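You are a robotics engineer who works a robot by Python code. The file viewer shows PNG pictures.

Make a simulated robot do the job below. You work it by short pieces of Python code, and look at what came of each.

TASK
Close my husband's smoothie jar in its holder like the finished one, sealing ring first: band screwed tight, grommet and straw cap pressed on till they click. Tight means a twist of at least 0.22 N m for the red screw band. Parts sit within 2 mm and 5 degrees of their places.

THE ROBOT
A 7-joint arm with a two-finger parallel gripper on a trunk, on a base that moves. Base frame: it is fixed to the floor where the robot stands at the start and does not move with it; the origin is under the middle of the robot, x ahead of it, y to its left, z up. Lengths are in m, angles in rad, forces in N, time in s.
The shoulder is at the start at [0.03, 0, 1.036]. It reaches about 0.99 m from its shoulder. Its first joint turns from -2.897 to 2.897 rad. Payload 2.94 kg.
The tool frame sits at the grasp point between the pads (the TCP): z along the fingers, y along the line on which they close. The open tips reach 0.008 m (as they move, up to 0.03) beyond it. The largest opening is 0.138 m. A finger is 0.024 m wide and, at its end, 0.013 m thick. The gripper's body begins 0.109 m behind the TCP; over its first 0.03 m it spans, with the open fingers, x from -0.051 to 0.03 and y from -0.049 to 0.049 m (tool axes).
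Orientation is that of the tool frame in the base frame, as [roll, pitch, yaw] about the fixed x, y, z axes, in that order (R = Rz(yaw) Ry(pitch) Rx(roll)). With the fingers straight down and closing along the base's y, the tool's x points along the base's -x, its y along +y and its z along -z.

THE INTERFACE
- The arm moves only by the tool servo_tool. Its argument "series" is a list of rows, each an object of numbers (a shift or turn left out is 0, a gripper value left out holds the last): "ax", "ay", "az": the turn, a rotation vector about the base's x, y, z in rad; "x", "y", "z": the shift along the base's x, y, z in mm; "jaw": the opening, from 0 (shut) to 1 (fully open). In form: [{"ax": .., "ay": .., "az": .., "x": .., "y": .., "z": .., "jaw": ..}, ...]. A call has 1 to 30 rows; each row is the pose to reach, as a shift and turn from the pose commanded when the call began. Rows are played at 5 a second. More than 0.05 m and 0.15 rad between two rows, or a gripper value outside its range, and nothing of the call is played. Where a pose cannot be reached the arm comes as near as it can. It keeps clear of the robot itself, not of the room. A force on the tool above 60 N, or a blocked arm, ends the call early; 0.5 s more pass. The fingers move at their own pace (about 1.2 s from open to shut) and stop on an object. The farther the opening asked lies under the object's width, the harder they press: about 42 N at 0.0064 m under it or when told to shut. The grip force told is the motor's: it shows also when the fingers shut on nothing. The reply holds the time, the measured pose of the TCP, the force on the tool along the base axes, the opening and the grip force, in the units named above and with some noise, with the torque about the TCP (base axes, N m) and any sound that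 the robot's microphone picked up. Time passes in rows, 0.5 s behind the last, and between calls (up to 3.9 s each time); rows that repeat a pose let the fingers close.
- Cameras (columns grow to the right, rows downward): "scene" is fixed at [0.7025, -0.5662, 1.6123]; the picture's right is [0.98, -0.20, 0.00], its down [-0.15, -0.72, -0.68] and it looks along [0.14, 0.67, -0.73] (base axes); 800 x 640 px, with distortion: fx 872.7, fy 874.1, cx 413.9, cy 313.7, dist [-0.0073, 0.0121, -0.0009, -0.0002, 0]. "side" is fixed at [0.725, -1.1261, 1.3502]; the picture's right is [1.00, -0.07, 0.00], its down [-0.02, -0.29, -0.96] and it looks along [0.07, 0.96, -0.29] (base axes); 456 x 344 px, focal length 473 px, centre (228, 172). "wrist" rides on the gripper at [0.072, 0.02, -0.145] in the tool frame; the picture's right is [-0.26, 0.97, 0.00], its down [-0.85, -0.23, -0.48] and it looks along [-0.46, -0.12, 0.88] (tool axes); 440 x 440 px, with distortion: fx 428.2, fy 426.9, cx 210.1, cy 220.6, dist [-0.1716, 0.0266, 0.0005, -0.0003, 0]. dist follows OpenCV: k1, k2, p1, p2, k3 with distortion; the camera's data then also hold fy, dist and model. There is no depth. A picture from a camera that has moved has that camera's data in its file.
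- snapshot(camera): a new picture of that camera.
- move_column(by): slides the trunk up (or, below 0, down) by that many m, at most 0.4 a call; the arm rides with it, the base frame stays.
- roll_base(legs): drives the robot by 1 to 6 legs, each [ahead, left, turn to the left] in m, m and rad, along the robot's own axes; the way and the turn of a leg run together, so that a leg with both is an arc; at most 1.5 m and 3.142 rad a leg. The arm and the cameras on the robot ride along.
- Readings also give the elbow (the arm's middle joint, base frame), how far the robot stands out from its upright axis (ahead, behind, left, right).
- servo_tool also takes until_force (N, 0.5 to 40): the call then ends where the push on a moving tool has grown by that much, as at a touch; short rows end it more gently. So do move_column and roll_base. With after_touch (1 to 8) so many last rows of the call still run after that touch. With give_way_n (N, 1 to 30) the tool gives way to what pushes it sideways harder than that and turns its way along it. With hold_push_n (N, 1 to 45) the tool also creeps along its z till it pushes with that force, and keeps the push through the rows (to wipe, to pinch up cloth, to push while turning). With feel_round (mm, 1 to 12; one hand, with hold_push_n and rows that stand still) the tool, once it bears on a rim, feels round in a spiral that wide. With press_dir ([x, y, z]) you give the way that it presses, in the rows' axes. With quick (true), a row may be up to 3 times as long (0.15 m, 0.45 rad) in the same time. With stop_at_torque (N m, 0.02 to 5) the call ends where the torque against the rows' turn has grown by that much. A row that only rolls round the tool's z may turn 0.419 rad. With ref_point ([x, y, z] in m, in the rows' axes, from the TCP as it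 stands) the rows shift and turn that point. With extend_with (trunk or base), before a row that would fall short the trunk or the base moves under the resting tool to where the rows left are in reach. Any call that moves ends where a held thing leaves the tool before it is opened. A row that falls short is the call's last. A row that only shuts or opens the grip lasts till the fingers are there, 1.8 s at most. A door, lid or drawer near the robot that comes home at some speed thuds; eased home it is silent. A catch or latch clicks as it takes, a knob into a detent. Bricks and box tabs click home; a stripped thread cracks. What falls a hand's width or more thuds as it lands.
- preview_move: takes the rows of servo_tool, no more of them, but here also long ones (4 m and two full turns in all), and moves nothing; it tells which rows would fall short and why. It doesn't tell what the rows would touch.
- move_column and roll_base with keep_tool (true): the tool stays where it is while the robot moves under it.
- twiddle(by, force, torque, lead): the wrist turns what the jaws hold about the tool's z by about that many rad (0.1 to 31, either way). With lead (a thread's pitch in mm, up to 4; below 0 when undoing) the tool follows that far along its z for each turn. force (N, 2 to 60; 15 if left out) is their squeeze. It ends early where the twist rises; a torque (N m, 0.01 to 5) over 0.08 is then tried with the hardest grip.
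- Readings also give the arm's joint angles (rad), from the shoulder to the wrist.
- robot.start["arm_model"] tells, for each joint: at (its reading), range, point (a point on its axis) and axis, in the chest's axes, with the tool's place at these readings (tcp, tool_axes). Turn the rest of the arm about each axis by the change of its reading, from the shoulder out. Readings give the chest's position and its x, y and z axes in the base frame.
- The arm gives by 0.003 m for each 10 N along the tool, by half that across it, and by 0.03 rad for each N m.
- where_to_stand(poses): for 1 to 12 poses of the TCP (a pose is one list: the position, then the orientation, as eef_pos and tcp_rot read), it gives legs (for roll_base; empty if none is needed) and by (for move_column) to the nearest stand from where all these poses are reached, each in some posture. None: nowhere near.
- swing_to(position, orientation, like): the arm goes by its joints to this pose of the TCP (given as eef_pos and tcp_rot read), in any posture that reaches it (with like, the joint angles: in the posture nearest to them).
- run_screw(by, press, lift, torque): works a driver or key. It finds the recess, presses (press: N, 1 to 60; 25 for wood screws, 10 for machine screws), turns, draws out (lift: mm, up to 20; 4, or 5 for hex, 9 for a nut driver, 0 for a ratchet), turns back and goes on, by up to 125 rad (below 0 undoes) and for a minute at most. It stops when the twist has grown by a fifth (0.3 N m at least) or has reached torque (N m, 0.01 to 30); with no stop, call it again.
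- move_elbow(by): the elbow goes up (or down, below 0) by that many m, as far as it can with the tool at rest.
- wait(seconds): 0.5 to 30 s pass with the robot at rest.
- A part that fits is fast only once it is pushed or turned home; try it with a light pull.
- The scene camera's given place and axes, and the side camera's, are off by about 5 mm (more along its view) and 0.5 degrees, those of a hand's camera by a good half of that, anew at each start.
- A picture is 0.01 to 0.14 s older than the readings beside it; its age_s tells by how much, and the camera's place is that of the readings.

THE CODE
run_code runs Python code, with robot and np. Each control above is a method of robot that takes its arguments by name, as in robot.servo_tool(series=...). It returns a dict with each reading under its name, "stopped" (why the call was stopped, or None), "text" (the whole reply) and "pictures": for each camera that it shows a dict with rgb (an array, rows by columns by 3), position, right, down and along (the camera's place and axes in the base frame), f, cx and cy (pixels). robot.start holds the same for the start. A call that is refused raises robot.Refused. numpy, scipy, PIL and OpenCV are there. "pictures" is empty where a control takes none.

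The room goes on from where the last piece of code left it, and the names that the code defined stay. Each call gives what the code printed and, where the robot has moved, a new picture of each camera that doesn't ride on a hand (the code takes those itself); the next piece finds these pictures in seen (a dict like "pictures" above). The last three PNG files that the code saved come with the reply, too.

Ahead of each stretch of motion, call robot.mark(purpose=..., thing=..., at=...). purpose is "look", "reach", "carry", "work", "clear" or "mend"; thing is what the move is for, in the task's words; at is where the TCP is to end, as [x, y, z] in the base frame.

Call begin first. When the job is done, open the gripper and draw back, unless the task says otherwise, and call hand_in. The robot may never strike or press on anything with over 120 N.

Request:
begin()

```text
The code runs in /workdir/runs/start0.
time: 0.0
eef_pos: [0.2741, -0.224, 1.0128]
tcp_rot: [-3.141, -0.001, 3.141]
force: [-0.4, -0.9, -0.5]
moment: [0.01, 0.01, 0.04]
width: 0.1378
grasp_force: 0.0
joint angles: [0.55, -0.101, -0.182, 2.096, -0.021, 1.145, -0.721]
elbow: [0.0225, -0.0052, 1.3972]
trunk travel left (down, up): [-0.256, 0.197]
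robot x, y, heading: [0.0004, -0.0036, -0.002]
stands out: [0.325, 0.283, 0.283, 0.317]
chest position: [0.0001, 0.0007, 1.0363]
chest axes: [[1.0, 0.0, 0.0], [0.0, 1.0, 0.0], [0.0, 0.0, 1.0]]
at 0 s; pictures: scene, side
```

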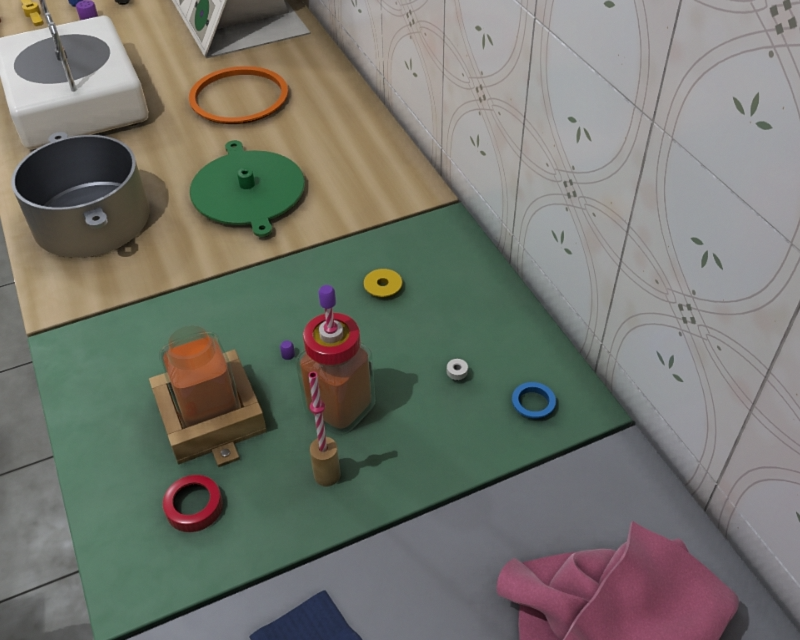

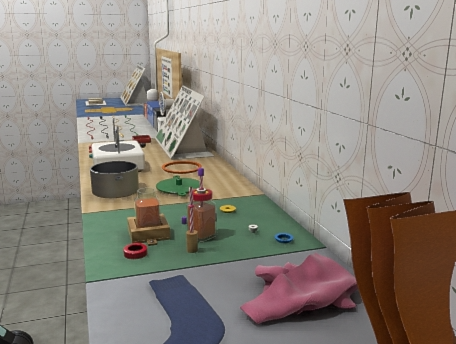

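```python
from PIL import Image
import cv2
print(robot.start.keys())
print(robot.start['arm_model'])
for k,v in robot.start['pictures'].items():
    print(k,{a:b for a,b in v.items() if a!='rgb'})
def snap(cam):
    r=robot.snapshot(camera=cam)
    return r['pictures'][cam]
def crop(p,box,s,name):
    im=Image.fromarray(p['rgb'] if isinstance(p,dict) else p).crop(box)
    im=im.resize((im.width*s,im.height*s),Image.BICUBIC); im.save(name)
S=[snap('scene') for i in range(8)]
avg=np.mean([s['rgb'].astype(float) for s in S],0).round().astype(np.uint8)
S0=dict(S[0]);S0['rgb']=avg
crop(S0,(130,260,410,550),4,'a.png')
crop(S0,(340,250,580,440),5,'b.png')
w=snap('wrist');print({a:b for a,b in w.items() if a!='rgb'})
crop(w,(0,0,440,440),2,'c.png')
```

```text
dict_keys(['stopped', 'text', 'time', 'eef_pos', 'tcp_rot', 'force', 'moment', 'width', 'grasp_force', 'joint angles', 'elbow', 'trunk travel left (down, up)', 'robot x, y, heading', 'stands out', 'chest position', 'chest axes', 'pictures', 'arm_model'])
{'at': [0.54926, -0.1014, -0.18169, 2.09597, -0.02025, 1.14546, -0.72152], 'range': [[-2.86234, 2.86234], [-1.46608, 2.05949], [-2.56563, 2.56563], [0.03491, 2.56563], [-2.86234, 2.86234], [-2.00713, 2.00713], [-3.00197, 3.00197]], 'point': [[0.03, 0.0, -0.14], [0.03, 0.0, 0.0], [0.0207, 0.0057, 0.1074], [0.0243, -0.0037, 0.3616], [0.111, -0.081, 0.3465], [0.2737, -0.2242, 0.2482], [0.2737, -0.2242, 0.1782]], 'axis': [[0.0, 0.0, -1.0], [0.522, 0.8529, 0.0], [-0.0863, 0.0528, 0.9949], [0.6667, 0.7451, 0.0183], [0.6838, -0.6017, -0.4128], [0.6606, 0.7508, -0.0001], [-0.0002, -0.0001, -1.0]], 'slides': [False, False, False, False, False, False, False], 'tcp': [0.2737, -0.2242, -0.0238], 'tool_axes': [[-1.0, 0.0, 0.0002], [0.0, 1.0, -0.0001], [-0.0002, -0.0001, -1.0]]}
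scene {'position': array([ 0.7025, -0.5662,  1.6123]), 'right': array([ 0.98 , -0.199,  0.   ]), 'down': array([-0.1454, -0.7158, -0.683 ]), 'along': array([ 0.1359,  0.6693, -0.7304]), 'f': 872.7, 'cx': 413.9, 'cy': 313.7, 'fy': 874.1, 'dist': array([-0.0073,  0.0121, -0.0009, -0.0002,  0.    ]), 'model': 'radial', 'age_s': 0.035}
wrist {'position': array([ 0.2016, -0.2043,  1.157 ]), 'right': array([ 2.613e-01,  9.653e-01, -8.000e-04]), 'down': array([ 0.8488, -0.2294,  0.4762]), 'along': array([ 0.4594, -0.1252, -0.8794]), 'f': 428.2, 'cx': 210.1, 'cy': 220.6, 'fy': 426.9, 'dist': array([-0.1716,  0.0266,  0.0005, -0.0003,  0.    ]), 'model': 'radial', 'age_s': 0.027}
side {'position': array([ 0.725 , -1.1261,  1.3502]), 'right': array([ 0.9975, -0.0705,  0.    ]), 'down': array([-0.0202, -0.2855, -0.9582]), 'along': array([ 0.0675,  0.9558, -0.2862]), 'f': 472.6, 'cx': 228.0, 'cy': 172.0, 'age_s': 0.034}
{'position': array([ 0.2016, -0.2043,  1.157 ]), 'right': array([ 2.613e-01,  9.653e-01, -8.000e-04]), 'down': array([ 0.8488, -0.2294,  0.4762]), 'along': array([ 0.4594, -0.1252, -0.8794]), 'f': 428.2, 'cx': 210.1, 'cy': 220.6, 'fy': 426.9, 'dist': array([-0.1716,  0.0266,  0.0005, -0.0003,  0.    ]), 'model': 'radial', 'age_s': 0.027}
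at 0 s; pictures: a.png, b.png, c.png
```

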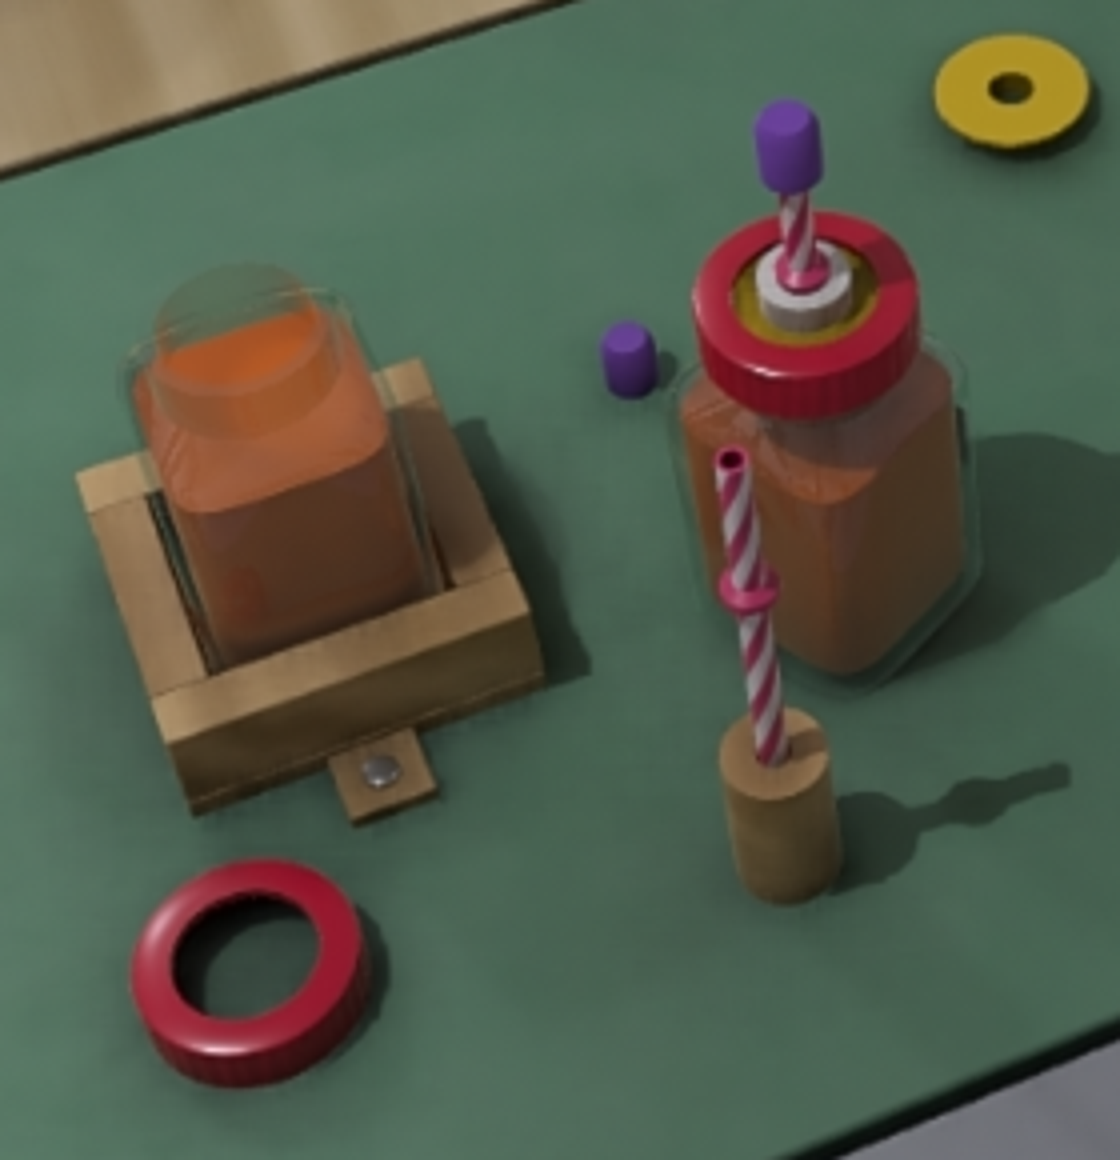

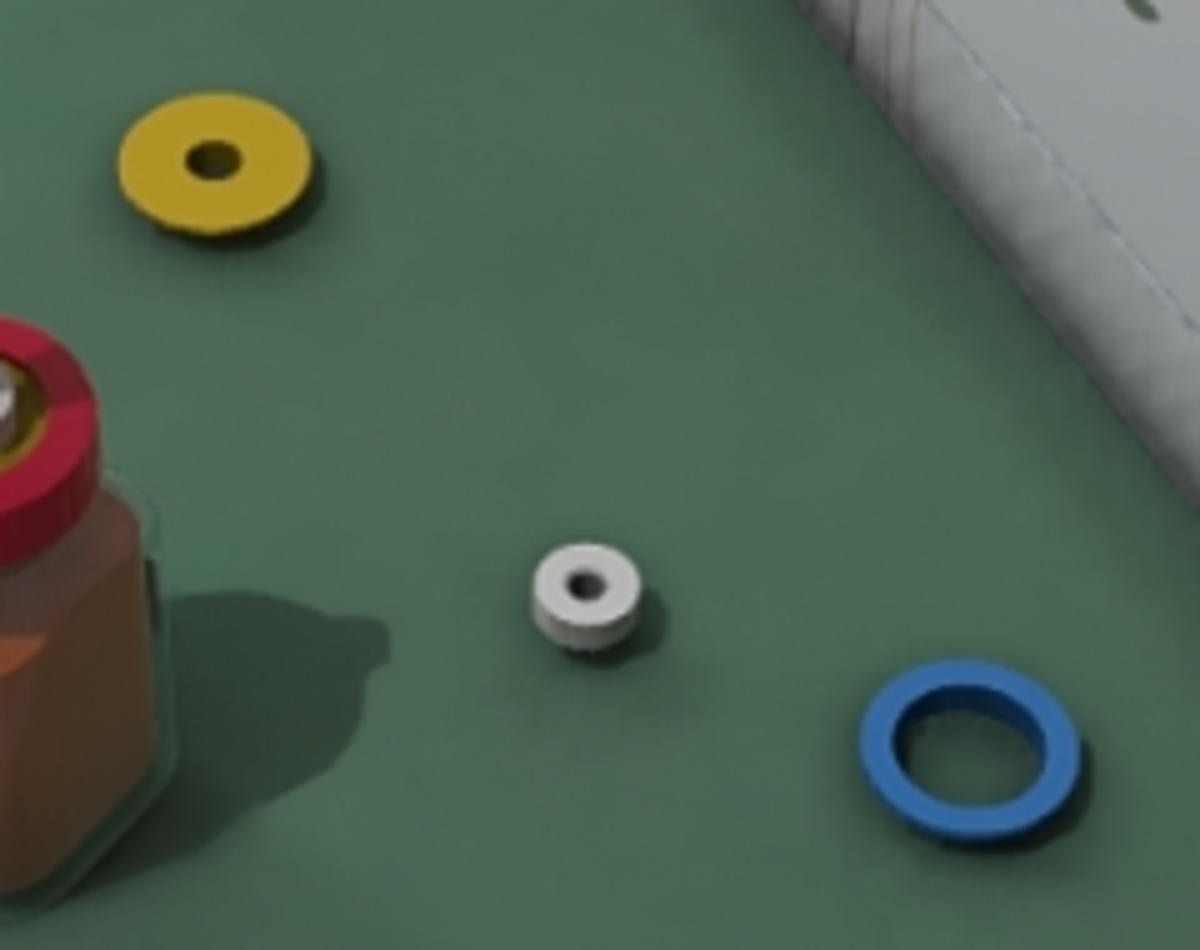

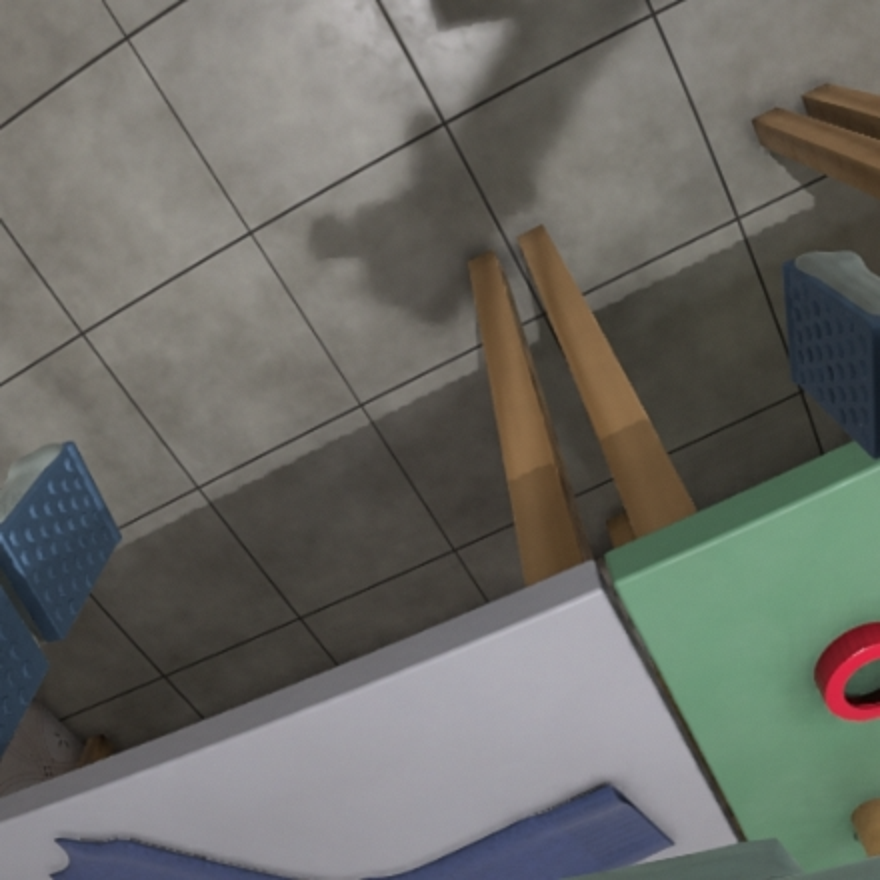

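```python
from scipy.spatial.transform import Rotation as Rot
from scipy.optimize import least_squares
def avgsnap(cam,n=8):
    S=[snap(cam) for i in range(n)]
    p=dict(S[-1]);p['rgb']=np.mean([s['rgb'].astype(float) for s in S],0).round().astype(np.uint8)
    for k in ('position','right','down','along'): p[k]=np.mean([s[k] for s in S],0)
    return p
def KD(p):
    return np.array([[p['f'],0,p['cx']],[0,p.get('fy',p['f']),p['cy']],[0,0,1.]]),np.array(p.get('dist',np.zeros(5)),float)
def Rc(p):
    M=np.array([p['right'],p['down'],p['along']],float)
    u,s,vt=np.linalg.svd(M);return u@vt
def proj(p,X):
    X=np.atleast_2d(np.array(X,float));K,D=KD(p)
    c=(X-p['position'])@Rc(p).T
    uv,_=cv2.projectPoints(c,np.zeros(3),np.zeros(3),K,D);return uv.reshape(-1,2)
def ray(p,uv):
    K,D=KD(p);uv=np.array(uv,float).reshape(-1,1,2)
    n=cv2.undistortPointsIter(uv,K,D,None,None,(3,50,1e-9)).reshape(-1,2)
    d=np.c_[n,np.ones(len(n))]@Rc(p);return d/np.linalg.norm(d,axis=1)[:,None]
def onz(p,uv,z):
    d=ray(p,uv);t=(z-p['position'][2])/d[:,2];return p['position']+d*t[:,None]
def tri(obs):
    A=np.zeros((3,3));b=np.zeros(3)
    for p,uv in obs:
        d=ray(p,uv)[0];M=np.eye(3)-np.outer(d,d);A+=M;b+=M@p['position']
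    X=np.linalg.solve(A,b);return X,[np.round(proj(p,X)[0]-uv,1) for p,uv in obs]
D0=avgsnap('side');W0=avgsnap('wrist')
crop(D0,(110,155,310,275),7,'a.png')
crop(S0,(290,275,380,395),10,'b.png')
crop(S0,(140,315,280,475),8,'c.png')
print(robot.snapshot(camera='side')['text'])
```

```text
taken
at 0 s; pictures: a.png, b.png, c.png
```

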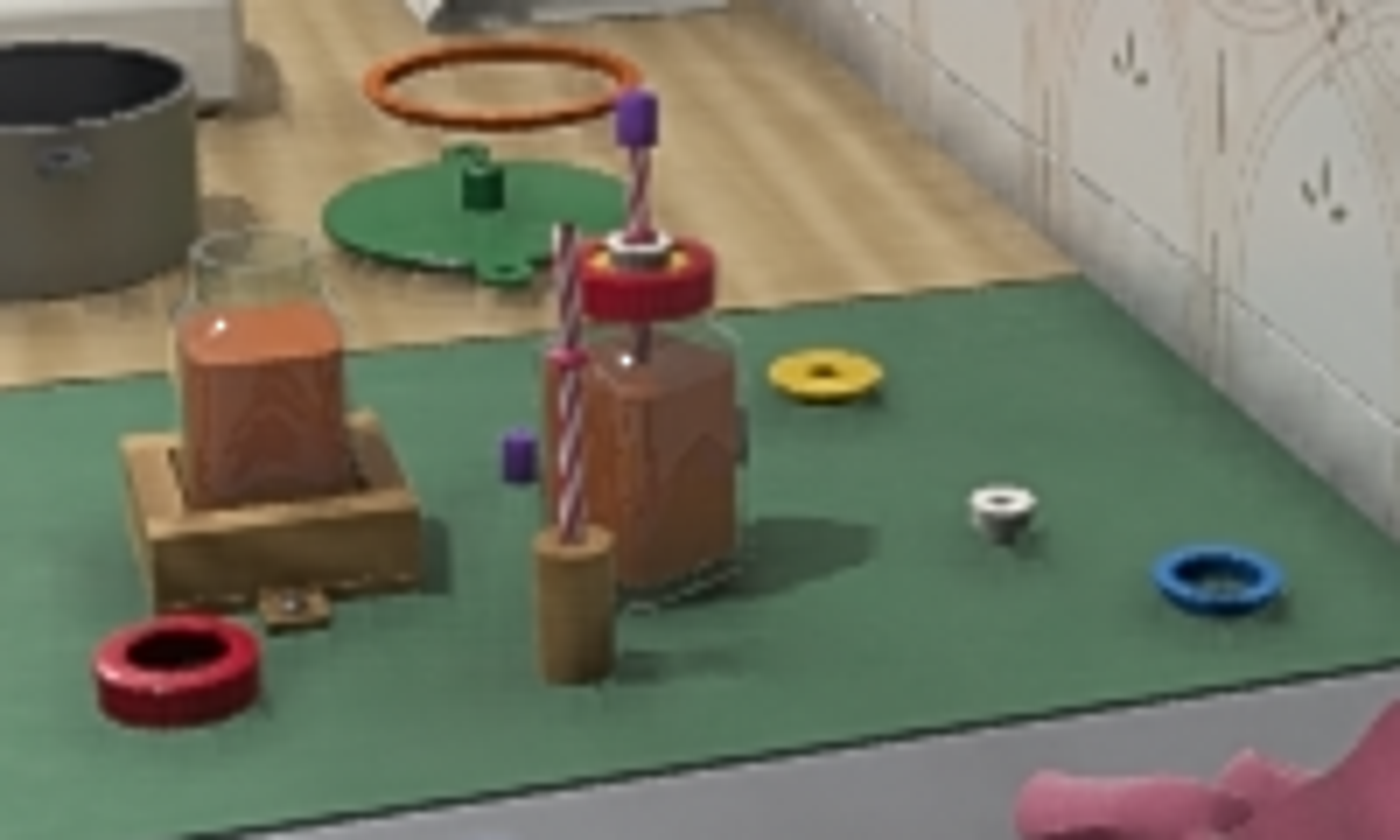

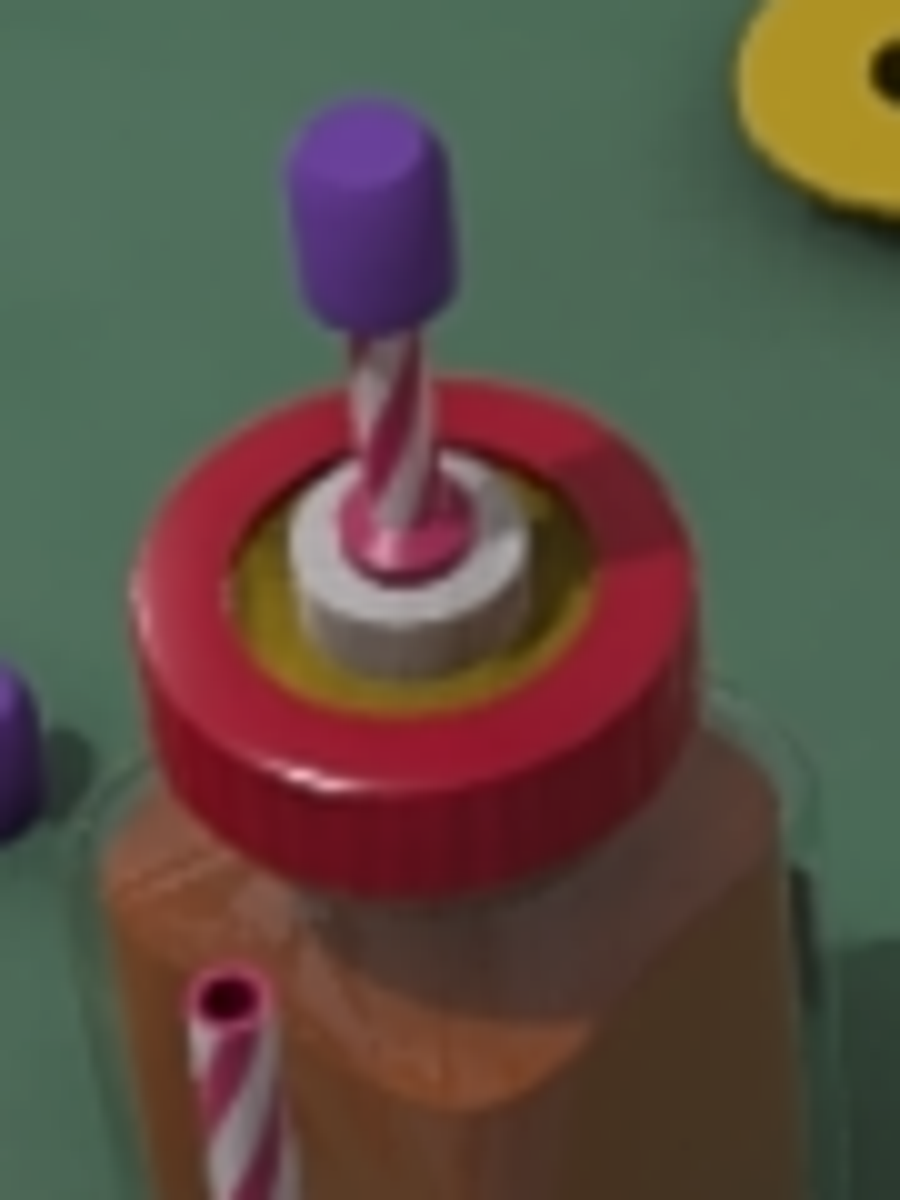

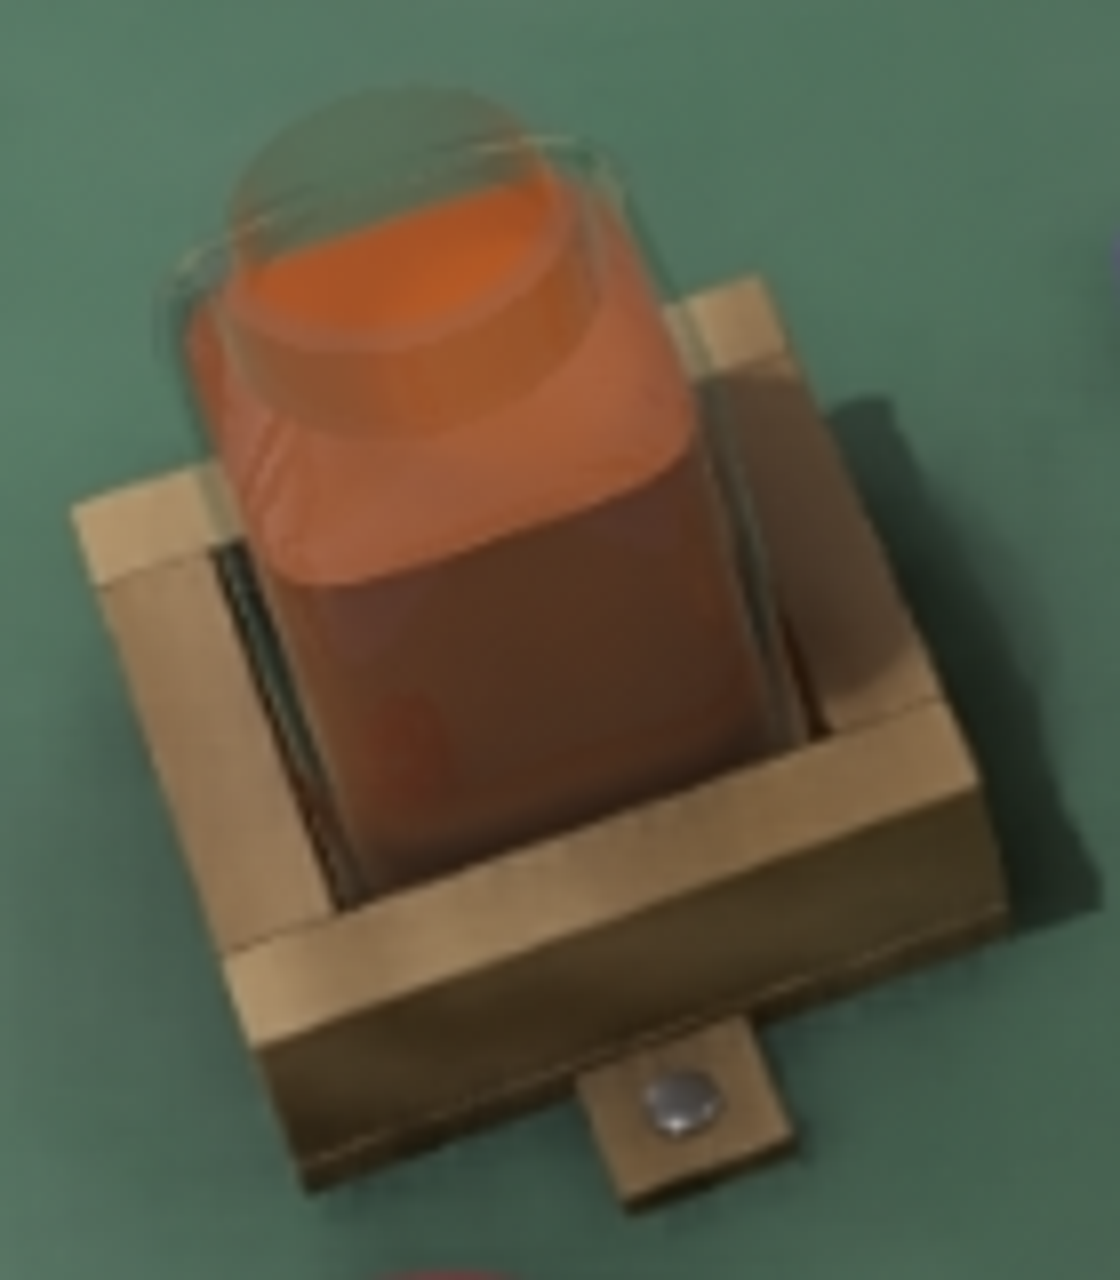

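```python
def cp(box,s,x,y): return np.array([box[0]+x/s-0.5,box[1]+y/s-0.5])
A=lambda x,y:cp((130,260),4,x,y);B=lambda x,y:cp((340,250),5,x,y);Dd=lambda x,y:cp((110,155),7,x,y)
Bb=lambda x,y:cp((290,275),10,x,y);Cc=lambda x,y:cp((140,315),8,x,y)
pts={'ring':(B(970,747),Dd(1218,575)),'lid':(B(214,161),Dd(825,372)),'grom':(B(586,585),Dd(1002,499)),
'band':(A(248,958),Dd(177,650)),'cap':(A(628,339),Dd(519,435)),'straw':(Bb(229,997),Dd(565,228)),'collar':(A(749,590),Dd(568,357)),
'fcap':(Bb(368,143),Dd(636,94)),'fgrom':(Bb(410,535),Dd(640,243)),'jar':(Cc(402,218),Dd(252,252)),'screw':(Cc(681,1101),Dd(293,603)),
'h1':(Cc(72,508),Dd(122,439)),'h2':(Cc(258,1048),Dd(151,538)),'h3':(Cc(980,785),Dd(417,506)),'h4':(Cc(759,275),Dd(370,412)),'h2b':(Cc(305,1195),Dd(158,615)),
'stand':(A(775,753),Dd(574,541)),'tc':(np.array([458,202.]),Dd(1080,277))}
for k,(a,b) in pts.items():
    X,e=tri([(S0,a),(D0,b)]);print(k,X.round(4),e,'mm/px',round((X-S0['position'])@S0['along']/S0['f']*1000,3))
print(tri([(S0,np.array([101,640.])),(W0,np.array([308,290.]))]))
```

```text
ring [ 0.9498 -0.0106  0.8381] [array([-1.2,  0.3]), array([ 0.5, -0.1])] mm/px 1.113
lid [0.8176 0.2026 0.8405] [array([-0.5,  0.1]), array([ 0.2, -0. ])] mm/px 1.253
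grom [0.8752 0.0448 0.8471] [array([-0.8,  0.2]), array([ 0.4, -0.1])] mm/px 1.136
band [ 0.5749 -0.0707  0.8488] [array([-1.2,  0.2]), array([0.5, 0. ])] mm/px 0.999
cap [0.689  0.1132 0.8512] [array([-1. ,  0.2]), array([ 0.4, -0. ])] mm/px 1.156
straw [ 0.7112 -0.0551  0.994 ] [array([-0.8,  0.2]), array([ 0.3, -0. ])] mm/px 0.911
collar [ 0.7112 -0.0579  0.9483] [array([-0.7,  0.1]), array([ 0.3, -0. ])] mm/px 0.947
fcap [0.7368 0.0281 1.0169] [array([-0.6,  0.1]), array([ 0.2, -0. ])] mm/px 0.959
fgrom [0.7372 0.0295 0.9594] [array([-0.4,  0.1]), array([ 0.2, -0. ])] mm/px 1.009
jar [0.5954 0.0436 0.9544] [array([-1.7,  0.3]), array([0.7, 0. ])] mm/px 1.002
screw [ 0.6094 -0.014   0.8392] [array([-1.1,  0.2]), array([ 0.4, -0. ])] mm/px 1.056
h1 [0.5368 0.0801 0.8671] [array([-0.6,  0.1]), array([0.2, 0. ])] mm/px 1.094
h2 [ 0.56   -0.0146  0.8665] [array([-1. ,  0.2]), array([0.4, 0. ])] mm/px 1.025
h3 [0.654  0.0093 0.866 ] [array([-1.1,  0.2]), array([ 0.5, -0. ])] mm/px 1.058
h4 [0.6309 0.1048 0.8659] [array([-1. ,  0.2]), array([ 0.4, -0. ])] mm/px 1.128
h2b [ 0.5608 -0.0182  0.8379] [array([-0.5,  0.1]), array([0.2, 0. ])] mm/px 1.046
stand [ 0.7119 -0.0573  0.8795] [array([-0.9,  0.2]), array([ 0.4, -0. ])] mm/px 1.005
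tc [0.9493 0.3461 0.8305] [array([-0.8,  0.2]), array([ 0.3, -0.1])] mm/px 1.392
(array([ 0.48378967, -0.18025624,  0.81277135]), [array([ 0.7, -2.6]), array([-2.2, -0.6])])
at 0 s; pictures: none, as the robot has not moved
```

```python
print('table corners',onz(S0,[[27,335],[101,639],[458,202],[634,425]],0.83).round(3))
print('wrist corner',onz(W0,[[308,290],[439,232]],0.83).round(3))
print('feet',onz(W0,np.array([[483,258],[533,231],[762,118],[815,92]])/2,0.0).round(3))
dn=[-np.pi,0,np.pi]
P=[[0.95,-0.01,0.84],[0.95,-0.01,0.92],[0.818,0.203,0.84],[0.875,0.045,0.84],[0.575,-0.07,0.84],[0.595,0.044,1.1],[0.711,-0.056,1.12]]
r=robot.where_to_stand(poses=[p+dn for p in P]);print(r)
r=robot.where_to_stand(poses=[p+dn for p in P[:1]]);print(r)
r=robot.where_to_stand(poses=[p+dn for p in P[2:]]);print(r)
crop(D0,(0,0,456,344),3,'a.png')
```

```text
table corners [[ 0.386  0.209  0.83 ]
 [ 0.488 -0.19   0.83 ]
 [ 0.951  0.347  0.83 ]
 [ 1.052 -0.061  0.83 ]]
wrist corner [[ 0.471 -0.179  0.83 ]
 [ 0.44  -0.048  0.83 ]]
feet [[ 0.549 -0.209  0.   ]
 [ 0.529 -0.134  0.   ]
 [ 0.45   0.201  0.   ]
 [ 0.43   0.279  0.   ]]
{'stopped': None, 'text': 'legs: None\nby: None', 'legs': None, 'by': None, 'pictures': {}}
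{'stopped': None, 'text': 'legs: None\nby: None', 'legs': None, 'by': None, 'pictures': {}}
{'stopped': None, 'text': 'legs: None\nby: None', 'legs': None, 'by': None, 'pictures': {}}
at 0 s; pictures: scene, side, a.png
```

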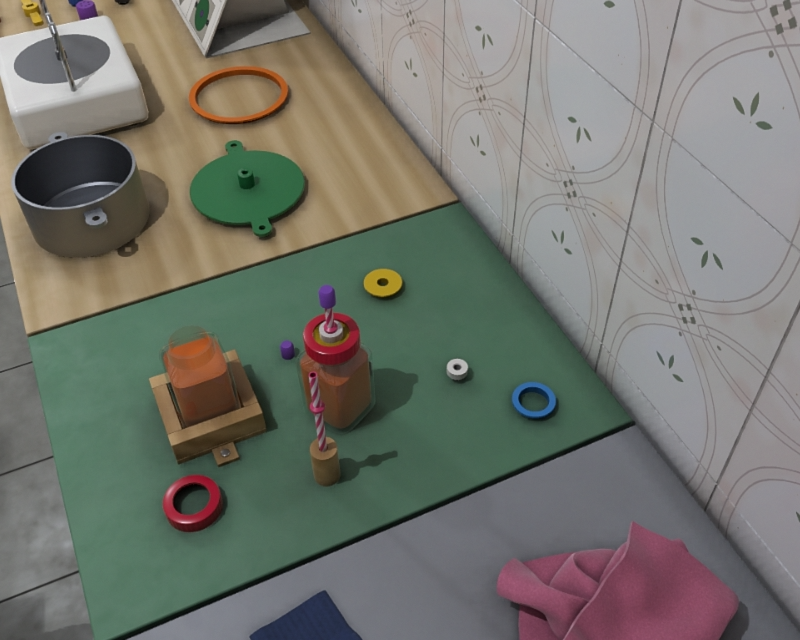

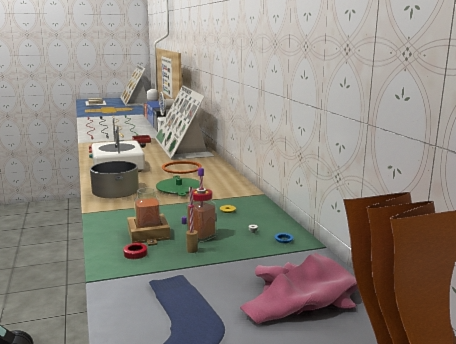

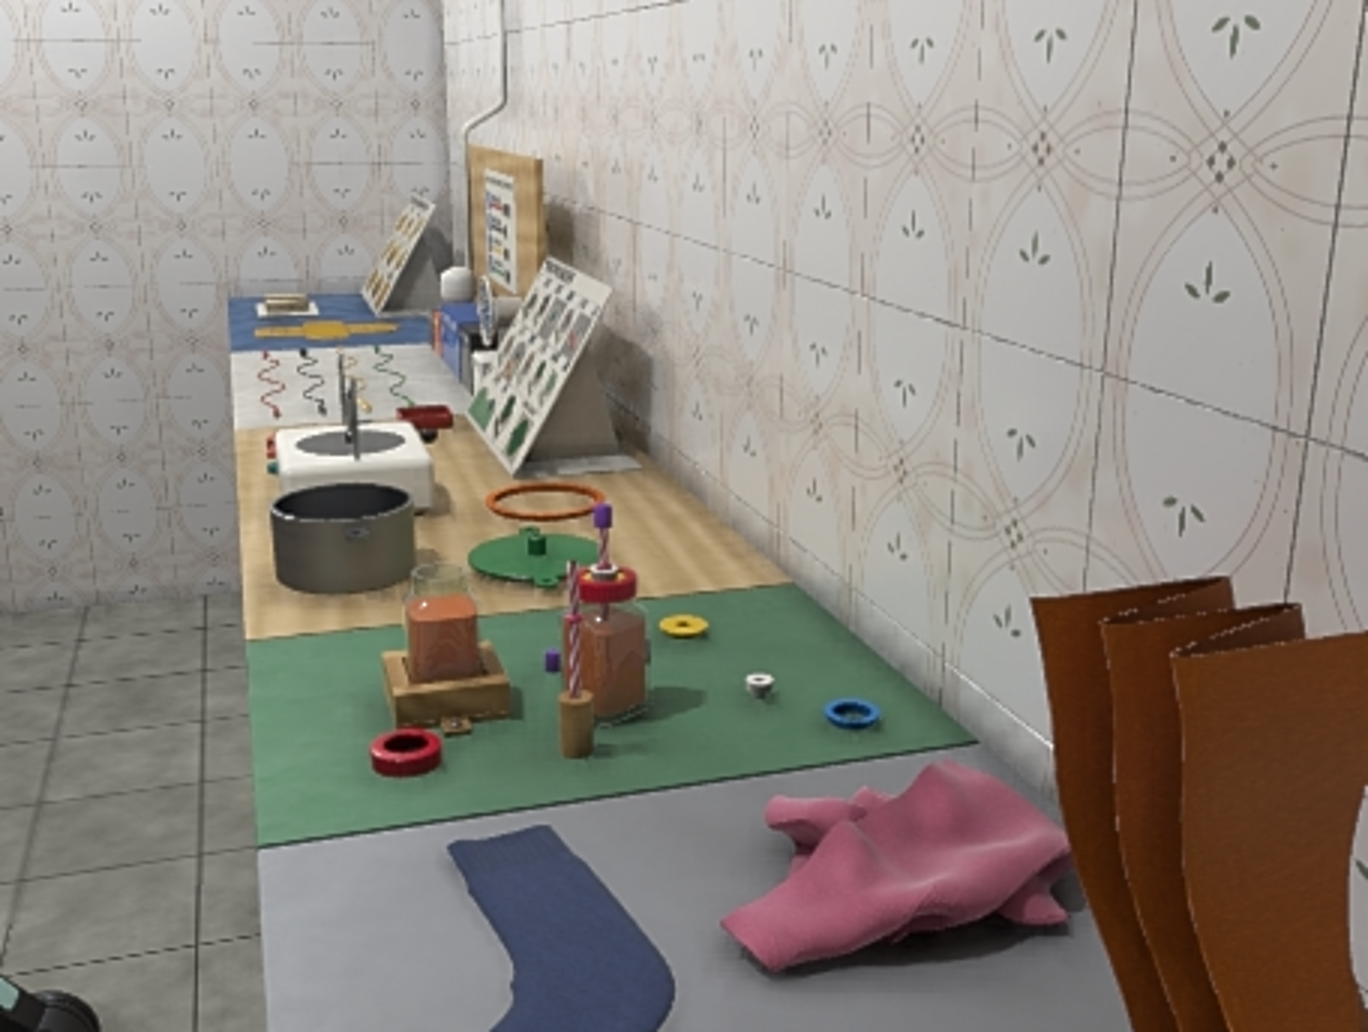

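```python
Rdn=Rot.from_euler('xyz',[np.pi,0,np.pi])
def ori(yaw=0,tilt=0):
    # tilt>0: fingers point outward (+x turned by yaw)
    return Rot.from_euler('z',yaw)*Rot.from_euler('y',-tilt)*Rdn
for p in [[0.595,0.044,0.96],[0.75,0,0.84],[0.8,0,0.84],[0.84,0,0.84],[0.875,0.045,0.845],[0.818,0.203,0.84]]:
    print(p,robot.where_to_stand(poses=[p+dn])['text'].replace('\n',' '))
for t in (5,10,15,20,25,30,35):
    print(t,robot.where_to_stand(poses=[[0.95,-0.01,0.84]+list(ori(0,np.radians(t)).as_euler('xyz'))])['text'].replace('\n',' '))
print(robot.preview_move(series=[{'x':676,'y':214,'z':-170}])['text'])
```

```text
[0.595, 0.044, 0.96] legs: [[0.075, 0.0, 0.0]] by: 0.0
[0.75, 0, 0.84] legs: [[0.15, 0.0, 0.0]] by: 0.0
[0.8, 0, 0.84] legs: [[0.225, -0.225, 0.0]] by: 0.0
[0.84, 0, 0.84] legs: [[0.225, -0.225, 0.0]] by: 0.0
[0.875, 0.045, 0.845] legs: [[0.225, -0.225, 0.0]] by: 0.1
[0.818, 0.203, 0.84] legs: [[0.15, 0.075, 0.0]] by: 0.0
5 legs: None by: None
10 legs: None by: None
15 legs: [[0.225, -0.225, 0.0]] by: 0.0
20 legs: [[0.225, -0.225, 0.0]] by: 0.0
25 legs: [[0.225, -0.225, 0.0]] by: 0.0
30 legs: [[0.225, -0.225, 0.0]] by: 0.0
35 legs: [[0.225, -0.225, 0.0]] by: 0.0
would fall short: row 1 (row 1: the arm is stretched; short by 0.241 m and 0.0 rad; no clear posture reaches the last pose from here; it does with the base 0.3 m ahead and 0.0 to the left; with extend_with the robot looks for a place from which the rows are in reach)
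at 0 s; pictures: scene, side
```

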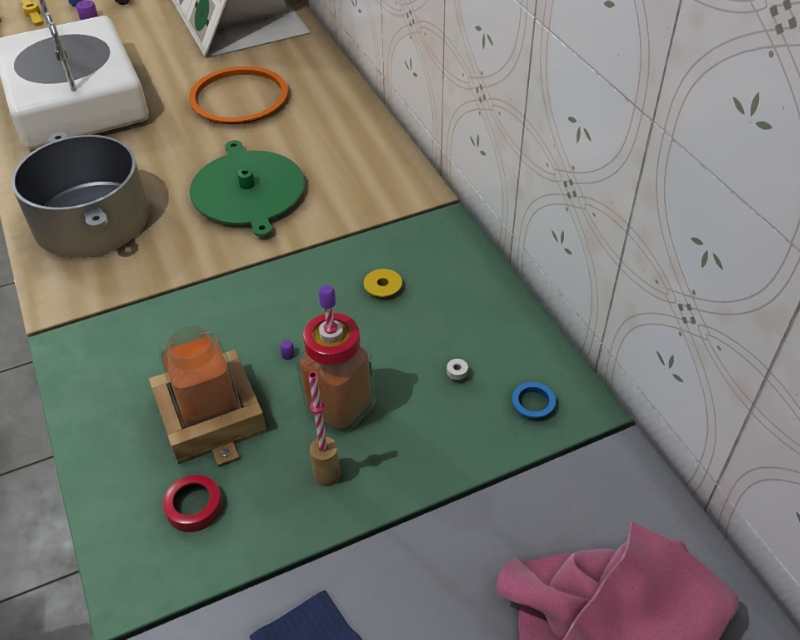

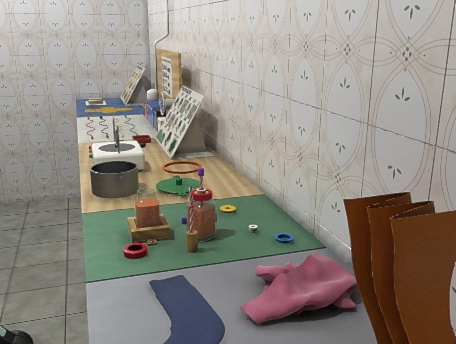

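```python
robot.mark(purpose='reach',thing='sealing ring',at=[0.494,-0.259,1.013])
r=robot.roll_base(legs=[[0.218,-0.035,0]])
print(r['text'])
W1=avgsnap('wrist');crop(W1,(0,0,440,440),2,'c.png')
```

```text
time: 1.8
eef_pos: [0.4942, -0.2592, 1.012]
tcp_rot: [-3.141, -0.001, 3.141]
force: [0.6, 0.3, 0.6]
moment: [0.0, 0.02, 0.0]
width: 0.1378
grasp_force: 0.0
joint angles: [0.55, -0.101, -0.182, 2.096, -0.021, 1.147, -0.721]
elbow: [0.246, -0.039, 1.3982]
trunk travel left (down, up): [-0.256, 0.197]
robot x, y, heading: [0.2218, -0.0368, -0.002]
stands out: [0.325, 0.283, 0.283, 0.317]
chest position: [0.22, -0.0339, 1.0369]
chest axes: [[1.0, 0.0, 0.0001], [0.0, 1.0, -0.0001], [-0.0001, 0.0001, 1.0]]
at 2 s; pictures: scene, side, c.png
```

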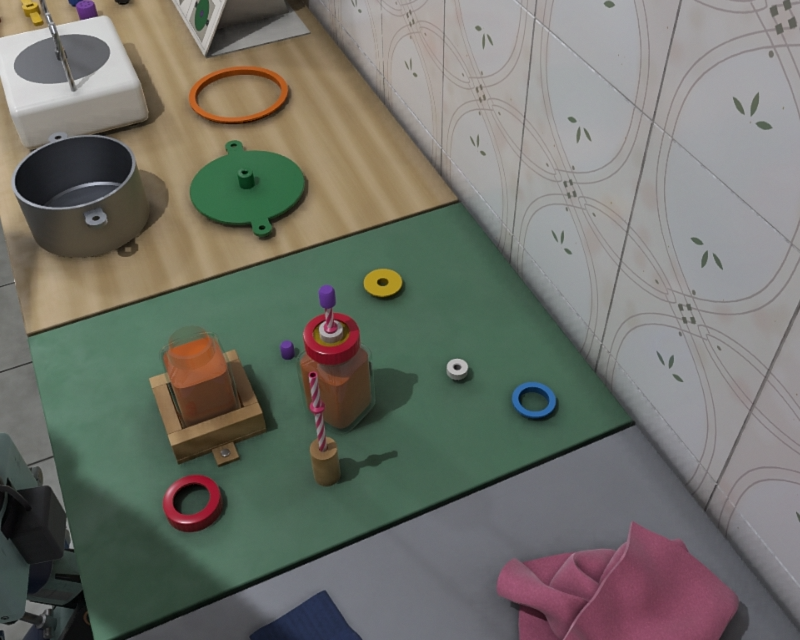

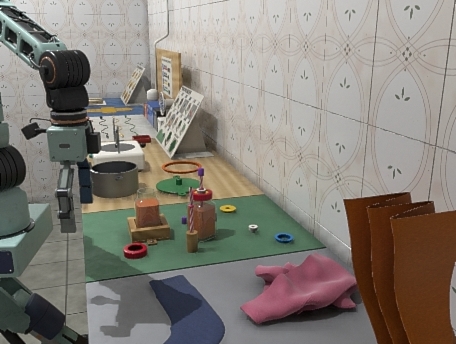

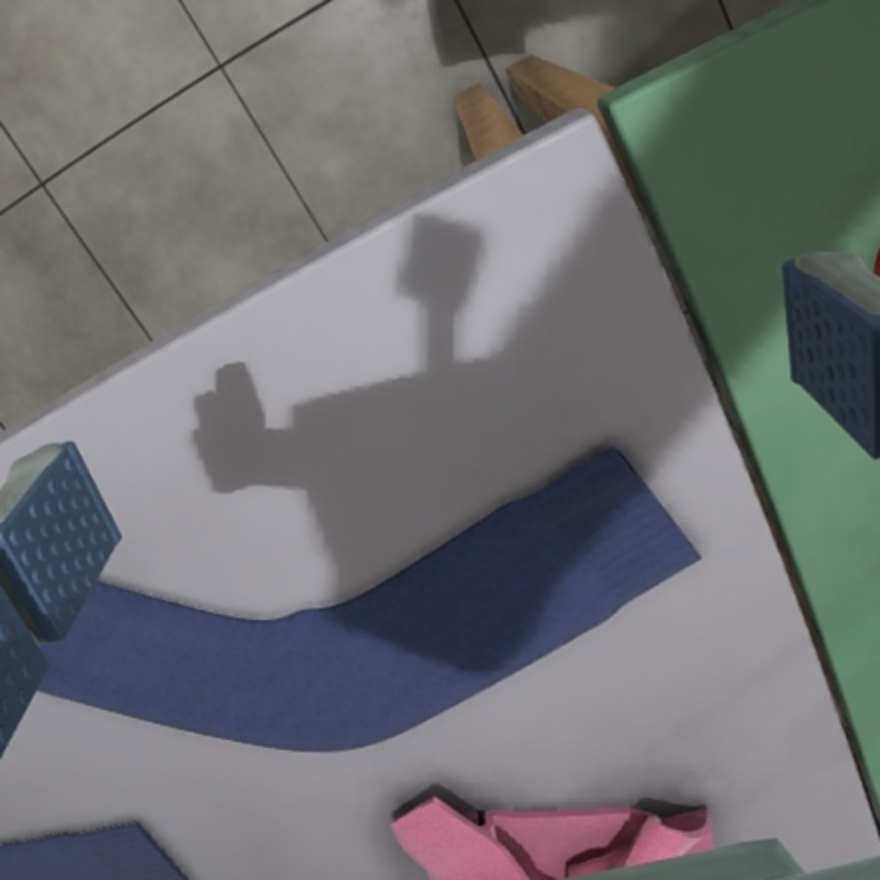

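```python
from scipy.interpolate import PchipInterpolator, CubicSpline
D1=avgsnap('side');S1=avgsnap('scene')
crop(D1,(0,0,200,344),4,'a.png')
WMAX=0.138
cmd={'p':np.array([0.4938,-0.2587,1.0125]),'R':Rdn,'w':0.138}
LOG=[]
def row(p,R,w,p0,R0):
    d=(np.array(p)-p0)*1000;a=(R*R0.inv()).as_rotvec()
    o=dict(x=float(d[0]),y=float(d[1]),z=float(d[2]),ax=float(a[0]),ay=float(a[1]),az=float(a[2]))
    if w is not None:o['jaw']=float(np.clip(w/WMAX,0,1))
    return o
def plan(ways,R=None,w=None,step=0.04,astep=0.12,rspan=(0,1),wspan=(0,1),nmin=2):
    P=np.array([cmd['p']]+[np.array(x,float) for x in ways]);R=cmd['R'] if R is None else R
    s=np.r_[0,np.cumsum(np.maximum(np.linalg.norm(np.diff(P,axis=0),axis=1),1e-6))]
    f=PchipInterpolator(s,P);u=np.linspace(0,s[-1],400);Q=f(u)
    L=np.r_[0,np.cumsum(np.linalg.norm(np.diff(Q,axis=0),axis=1)+1e-12)]
    rv=(R*cmd['R'].inv()).as_rotvec()
    for n in range(nmin,31):
        v=np.minimum(np.minimum((np.arange(n)+1)/3,(n-np.arange(n))/3.5),1);t=np.cumsum(v)/v.sum()
        tr=np.clip((t-rspan[0])/(rspan[1]-rspan[0]),0,1)
        if np.max(np.diff(np.r_[0,t]))*L[-1]<=step and np.max(np.diff(np.r_[0,tr]))*np.linalg.norm(rv)<=astep:break
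    tw=np.clip((t-wspan[0])/(wspan[1]-wspan[0]),0,1)
    rows=[row(f(np.interp(a*L[-1],L,u)),Rot.from_rotvec(rv*b)*cmd['R'],None if w is None else cmd['w']+(w-cmd['w'])*c,cmd['p'],cmd['R']) for a,b,c in zip(t,tr,tw)]
    return rows,P[-1],R,w
def brief(r):
    skip=('elbow','trunk travel','robot x','stands out','chest axes')
    print(' | '.join(l for l in r['text'].split('\n') if not l.startswith(skip)))
def play(rows,p,R,w,**kw):
    global last
    r=robot.servo_tool(series=rows,**kw);last=r;LOG.append(r)
    if w is not None:cmd['w']=w
    cmd['R']=R
    if r['stopped'] or 'hold_push_n' in kw or 'give_way_n' in kw:
        cmd['p']=np.array(r['eef_pos']);print('STOP:',r['stopped'])
    else: cmd['p']=np.array(p,float)
    brief(r)
    print('  err mm',((np.array(r['eef_pos'])-p)*1000).round(1),'rot',(Rot.from_euler('xyz',r['tcp_rot'])*R.inv()).as_rotvec().round(4))
    return r
def go(ways,R=None,w=None,opts={},**kw):
    return play(*plan(ways,R,w,**kw),**opts)
for t in (0,3,5,8):
    print(t,robot.preview_move(series=[row([0.8,-0.2,1.03],ori(0.05,np.radians(t)),None,cmd['p'],cmd['R']),row([0.945,-0.01,0.93],ori(0.05,np.radians(t)),None,cmd['p'],cmd['R']),row([0.95,-0.01,0.86],ori(0.05,np.radians(t)),None,cmd['p'],cmd['R'])])['text'])
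print(tri([(W0,np.array([308,290.])),(W1,np.array([303.5,52.]))]))
```

```text
0 would fall short: row 2 (row 2: the arm is stretched; short by 0.003 m and 0.0 rad; another posture of the arm reaches the last pose; with extend_with the robot looks for a place from which the rows are in reach)
3 every row is in reach
5 every row is in reach
8 every row is in reach
(array([ 0.47530272, -0.18023178,  0.82430382]), [array([-1.2, -0. ]), array([ 1.6, -0.1])])
at 2 s; pictures: scene, side, a.png
```

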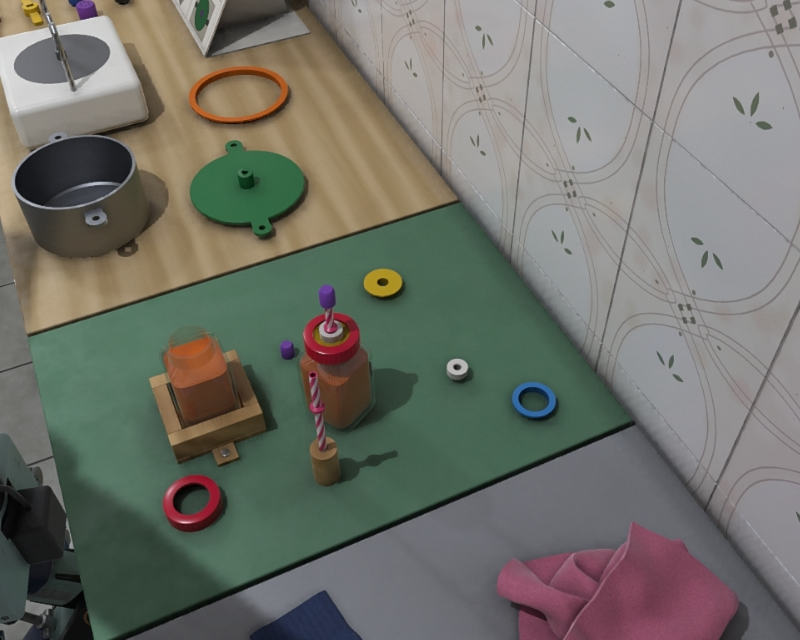

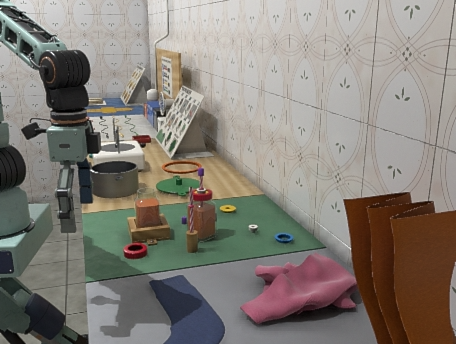

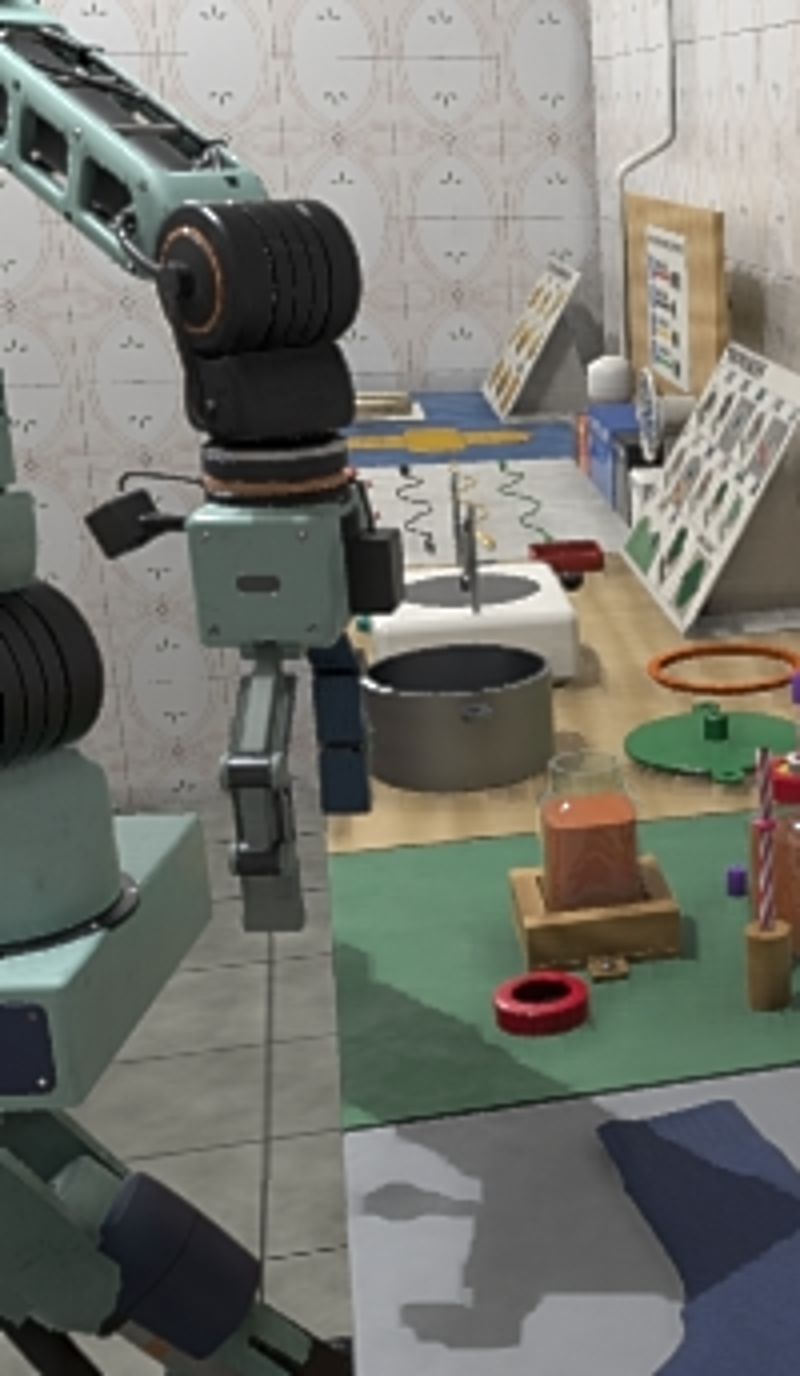

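```python
Rring=ori(0.0,np.radians(4))
robot.mark(purpose='reach',thing='sealing ring',at=[0.938,-0.016,0.925])
r=go([[0.72,-0.19,1.02],[0.87,-0.08,0.99],[0.938,-0.016,0.925]],Rring,0.068,step=0.045,wspan=(0,0.6))
V=[]
def look(tag,n=6):
    v=dict(tag=tag,w=avgsnap('wrist',n),s=avgsnap('scene',n),d=avgsnap('side',n),r=last,p=np.array(last['eef_pos']),R=Rot.from_euler('xyz',last['tcp_rot']),cmd=dict(cmd))
    V.append(v);crop(v['w'],(0,0,440,440),2,'c.png');return v
v=look('ring0')
```

```text
time: 5.3 | eef_pos: [0.938, -0.0153, 0.9273] | tcp_rot: [-3.14, 0.068, 3.138] | force: [-0.5, -0.1, 0.3] | moment: [0.02, 0.0, 0.0] | width: 0.0681 | grasp_force: 0.0 | joint angles: [-0.017, 0.986, 0.033, 0.707, -0.031, 1.382, 0.042] | joints allow a turn about the tool's z of: [3.142, -3.142] | chest position: [0.2217, -0.0342, 1.0366]
  err mm [0.  0.7 2.3] rot [-0.0016  0.0018 -0.0037]
at 5 s; pictures: scene, side, c.png
```

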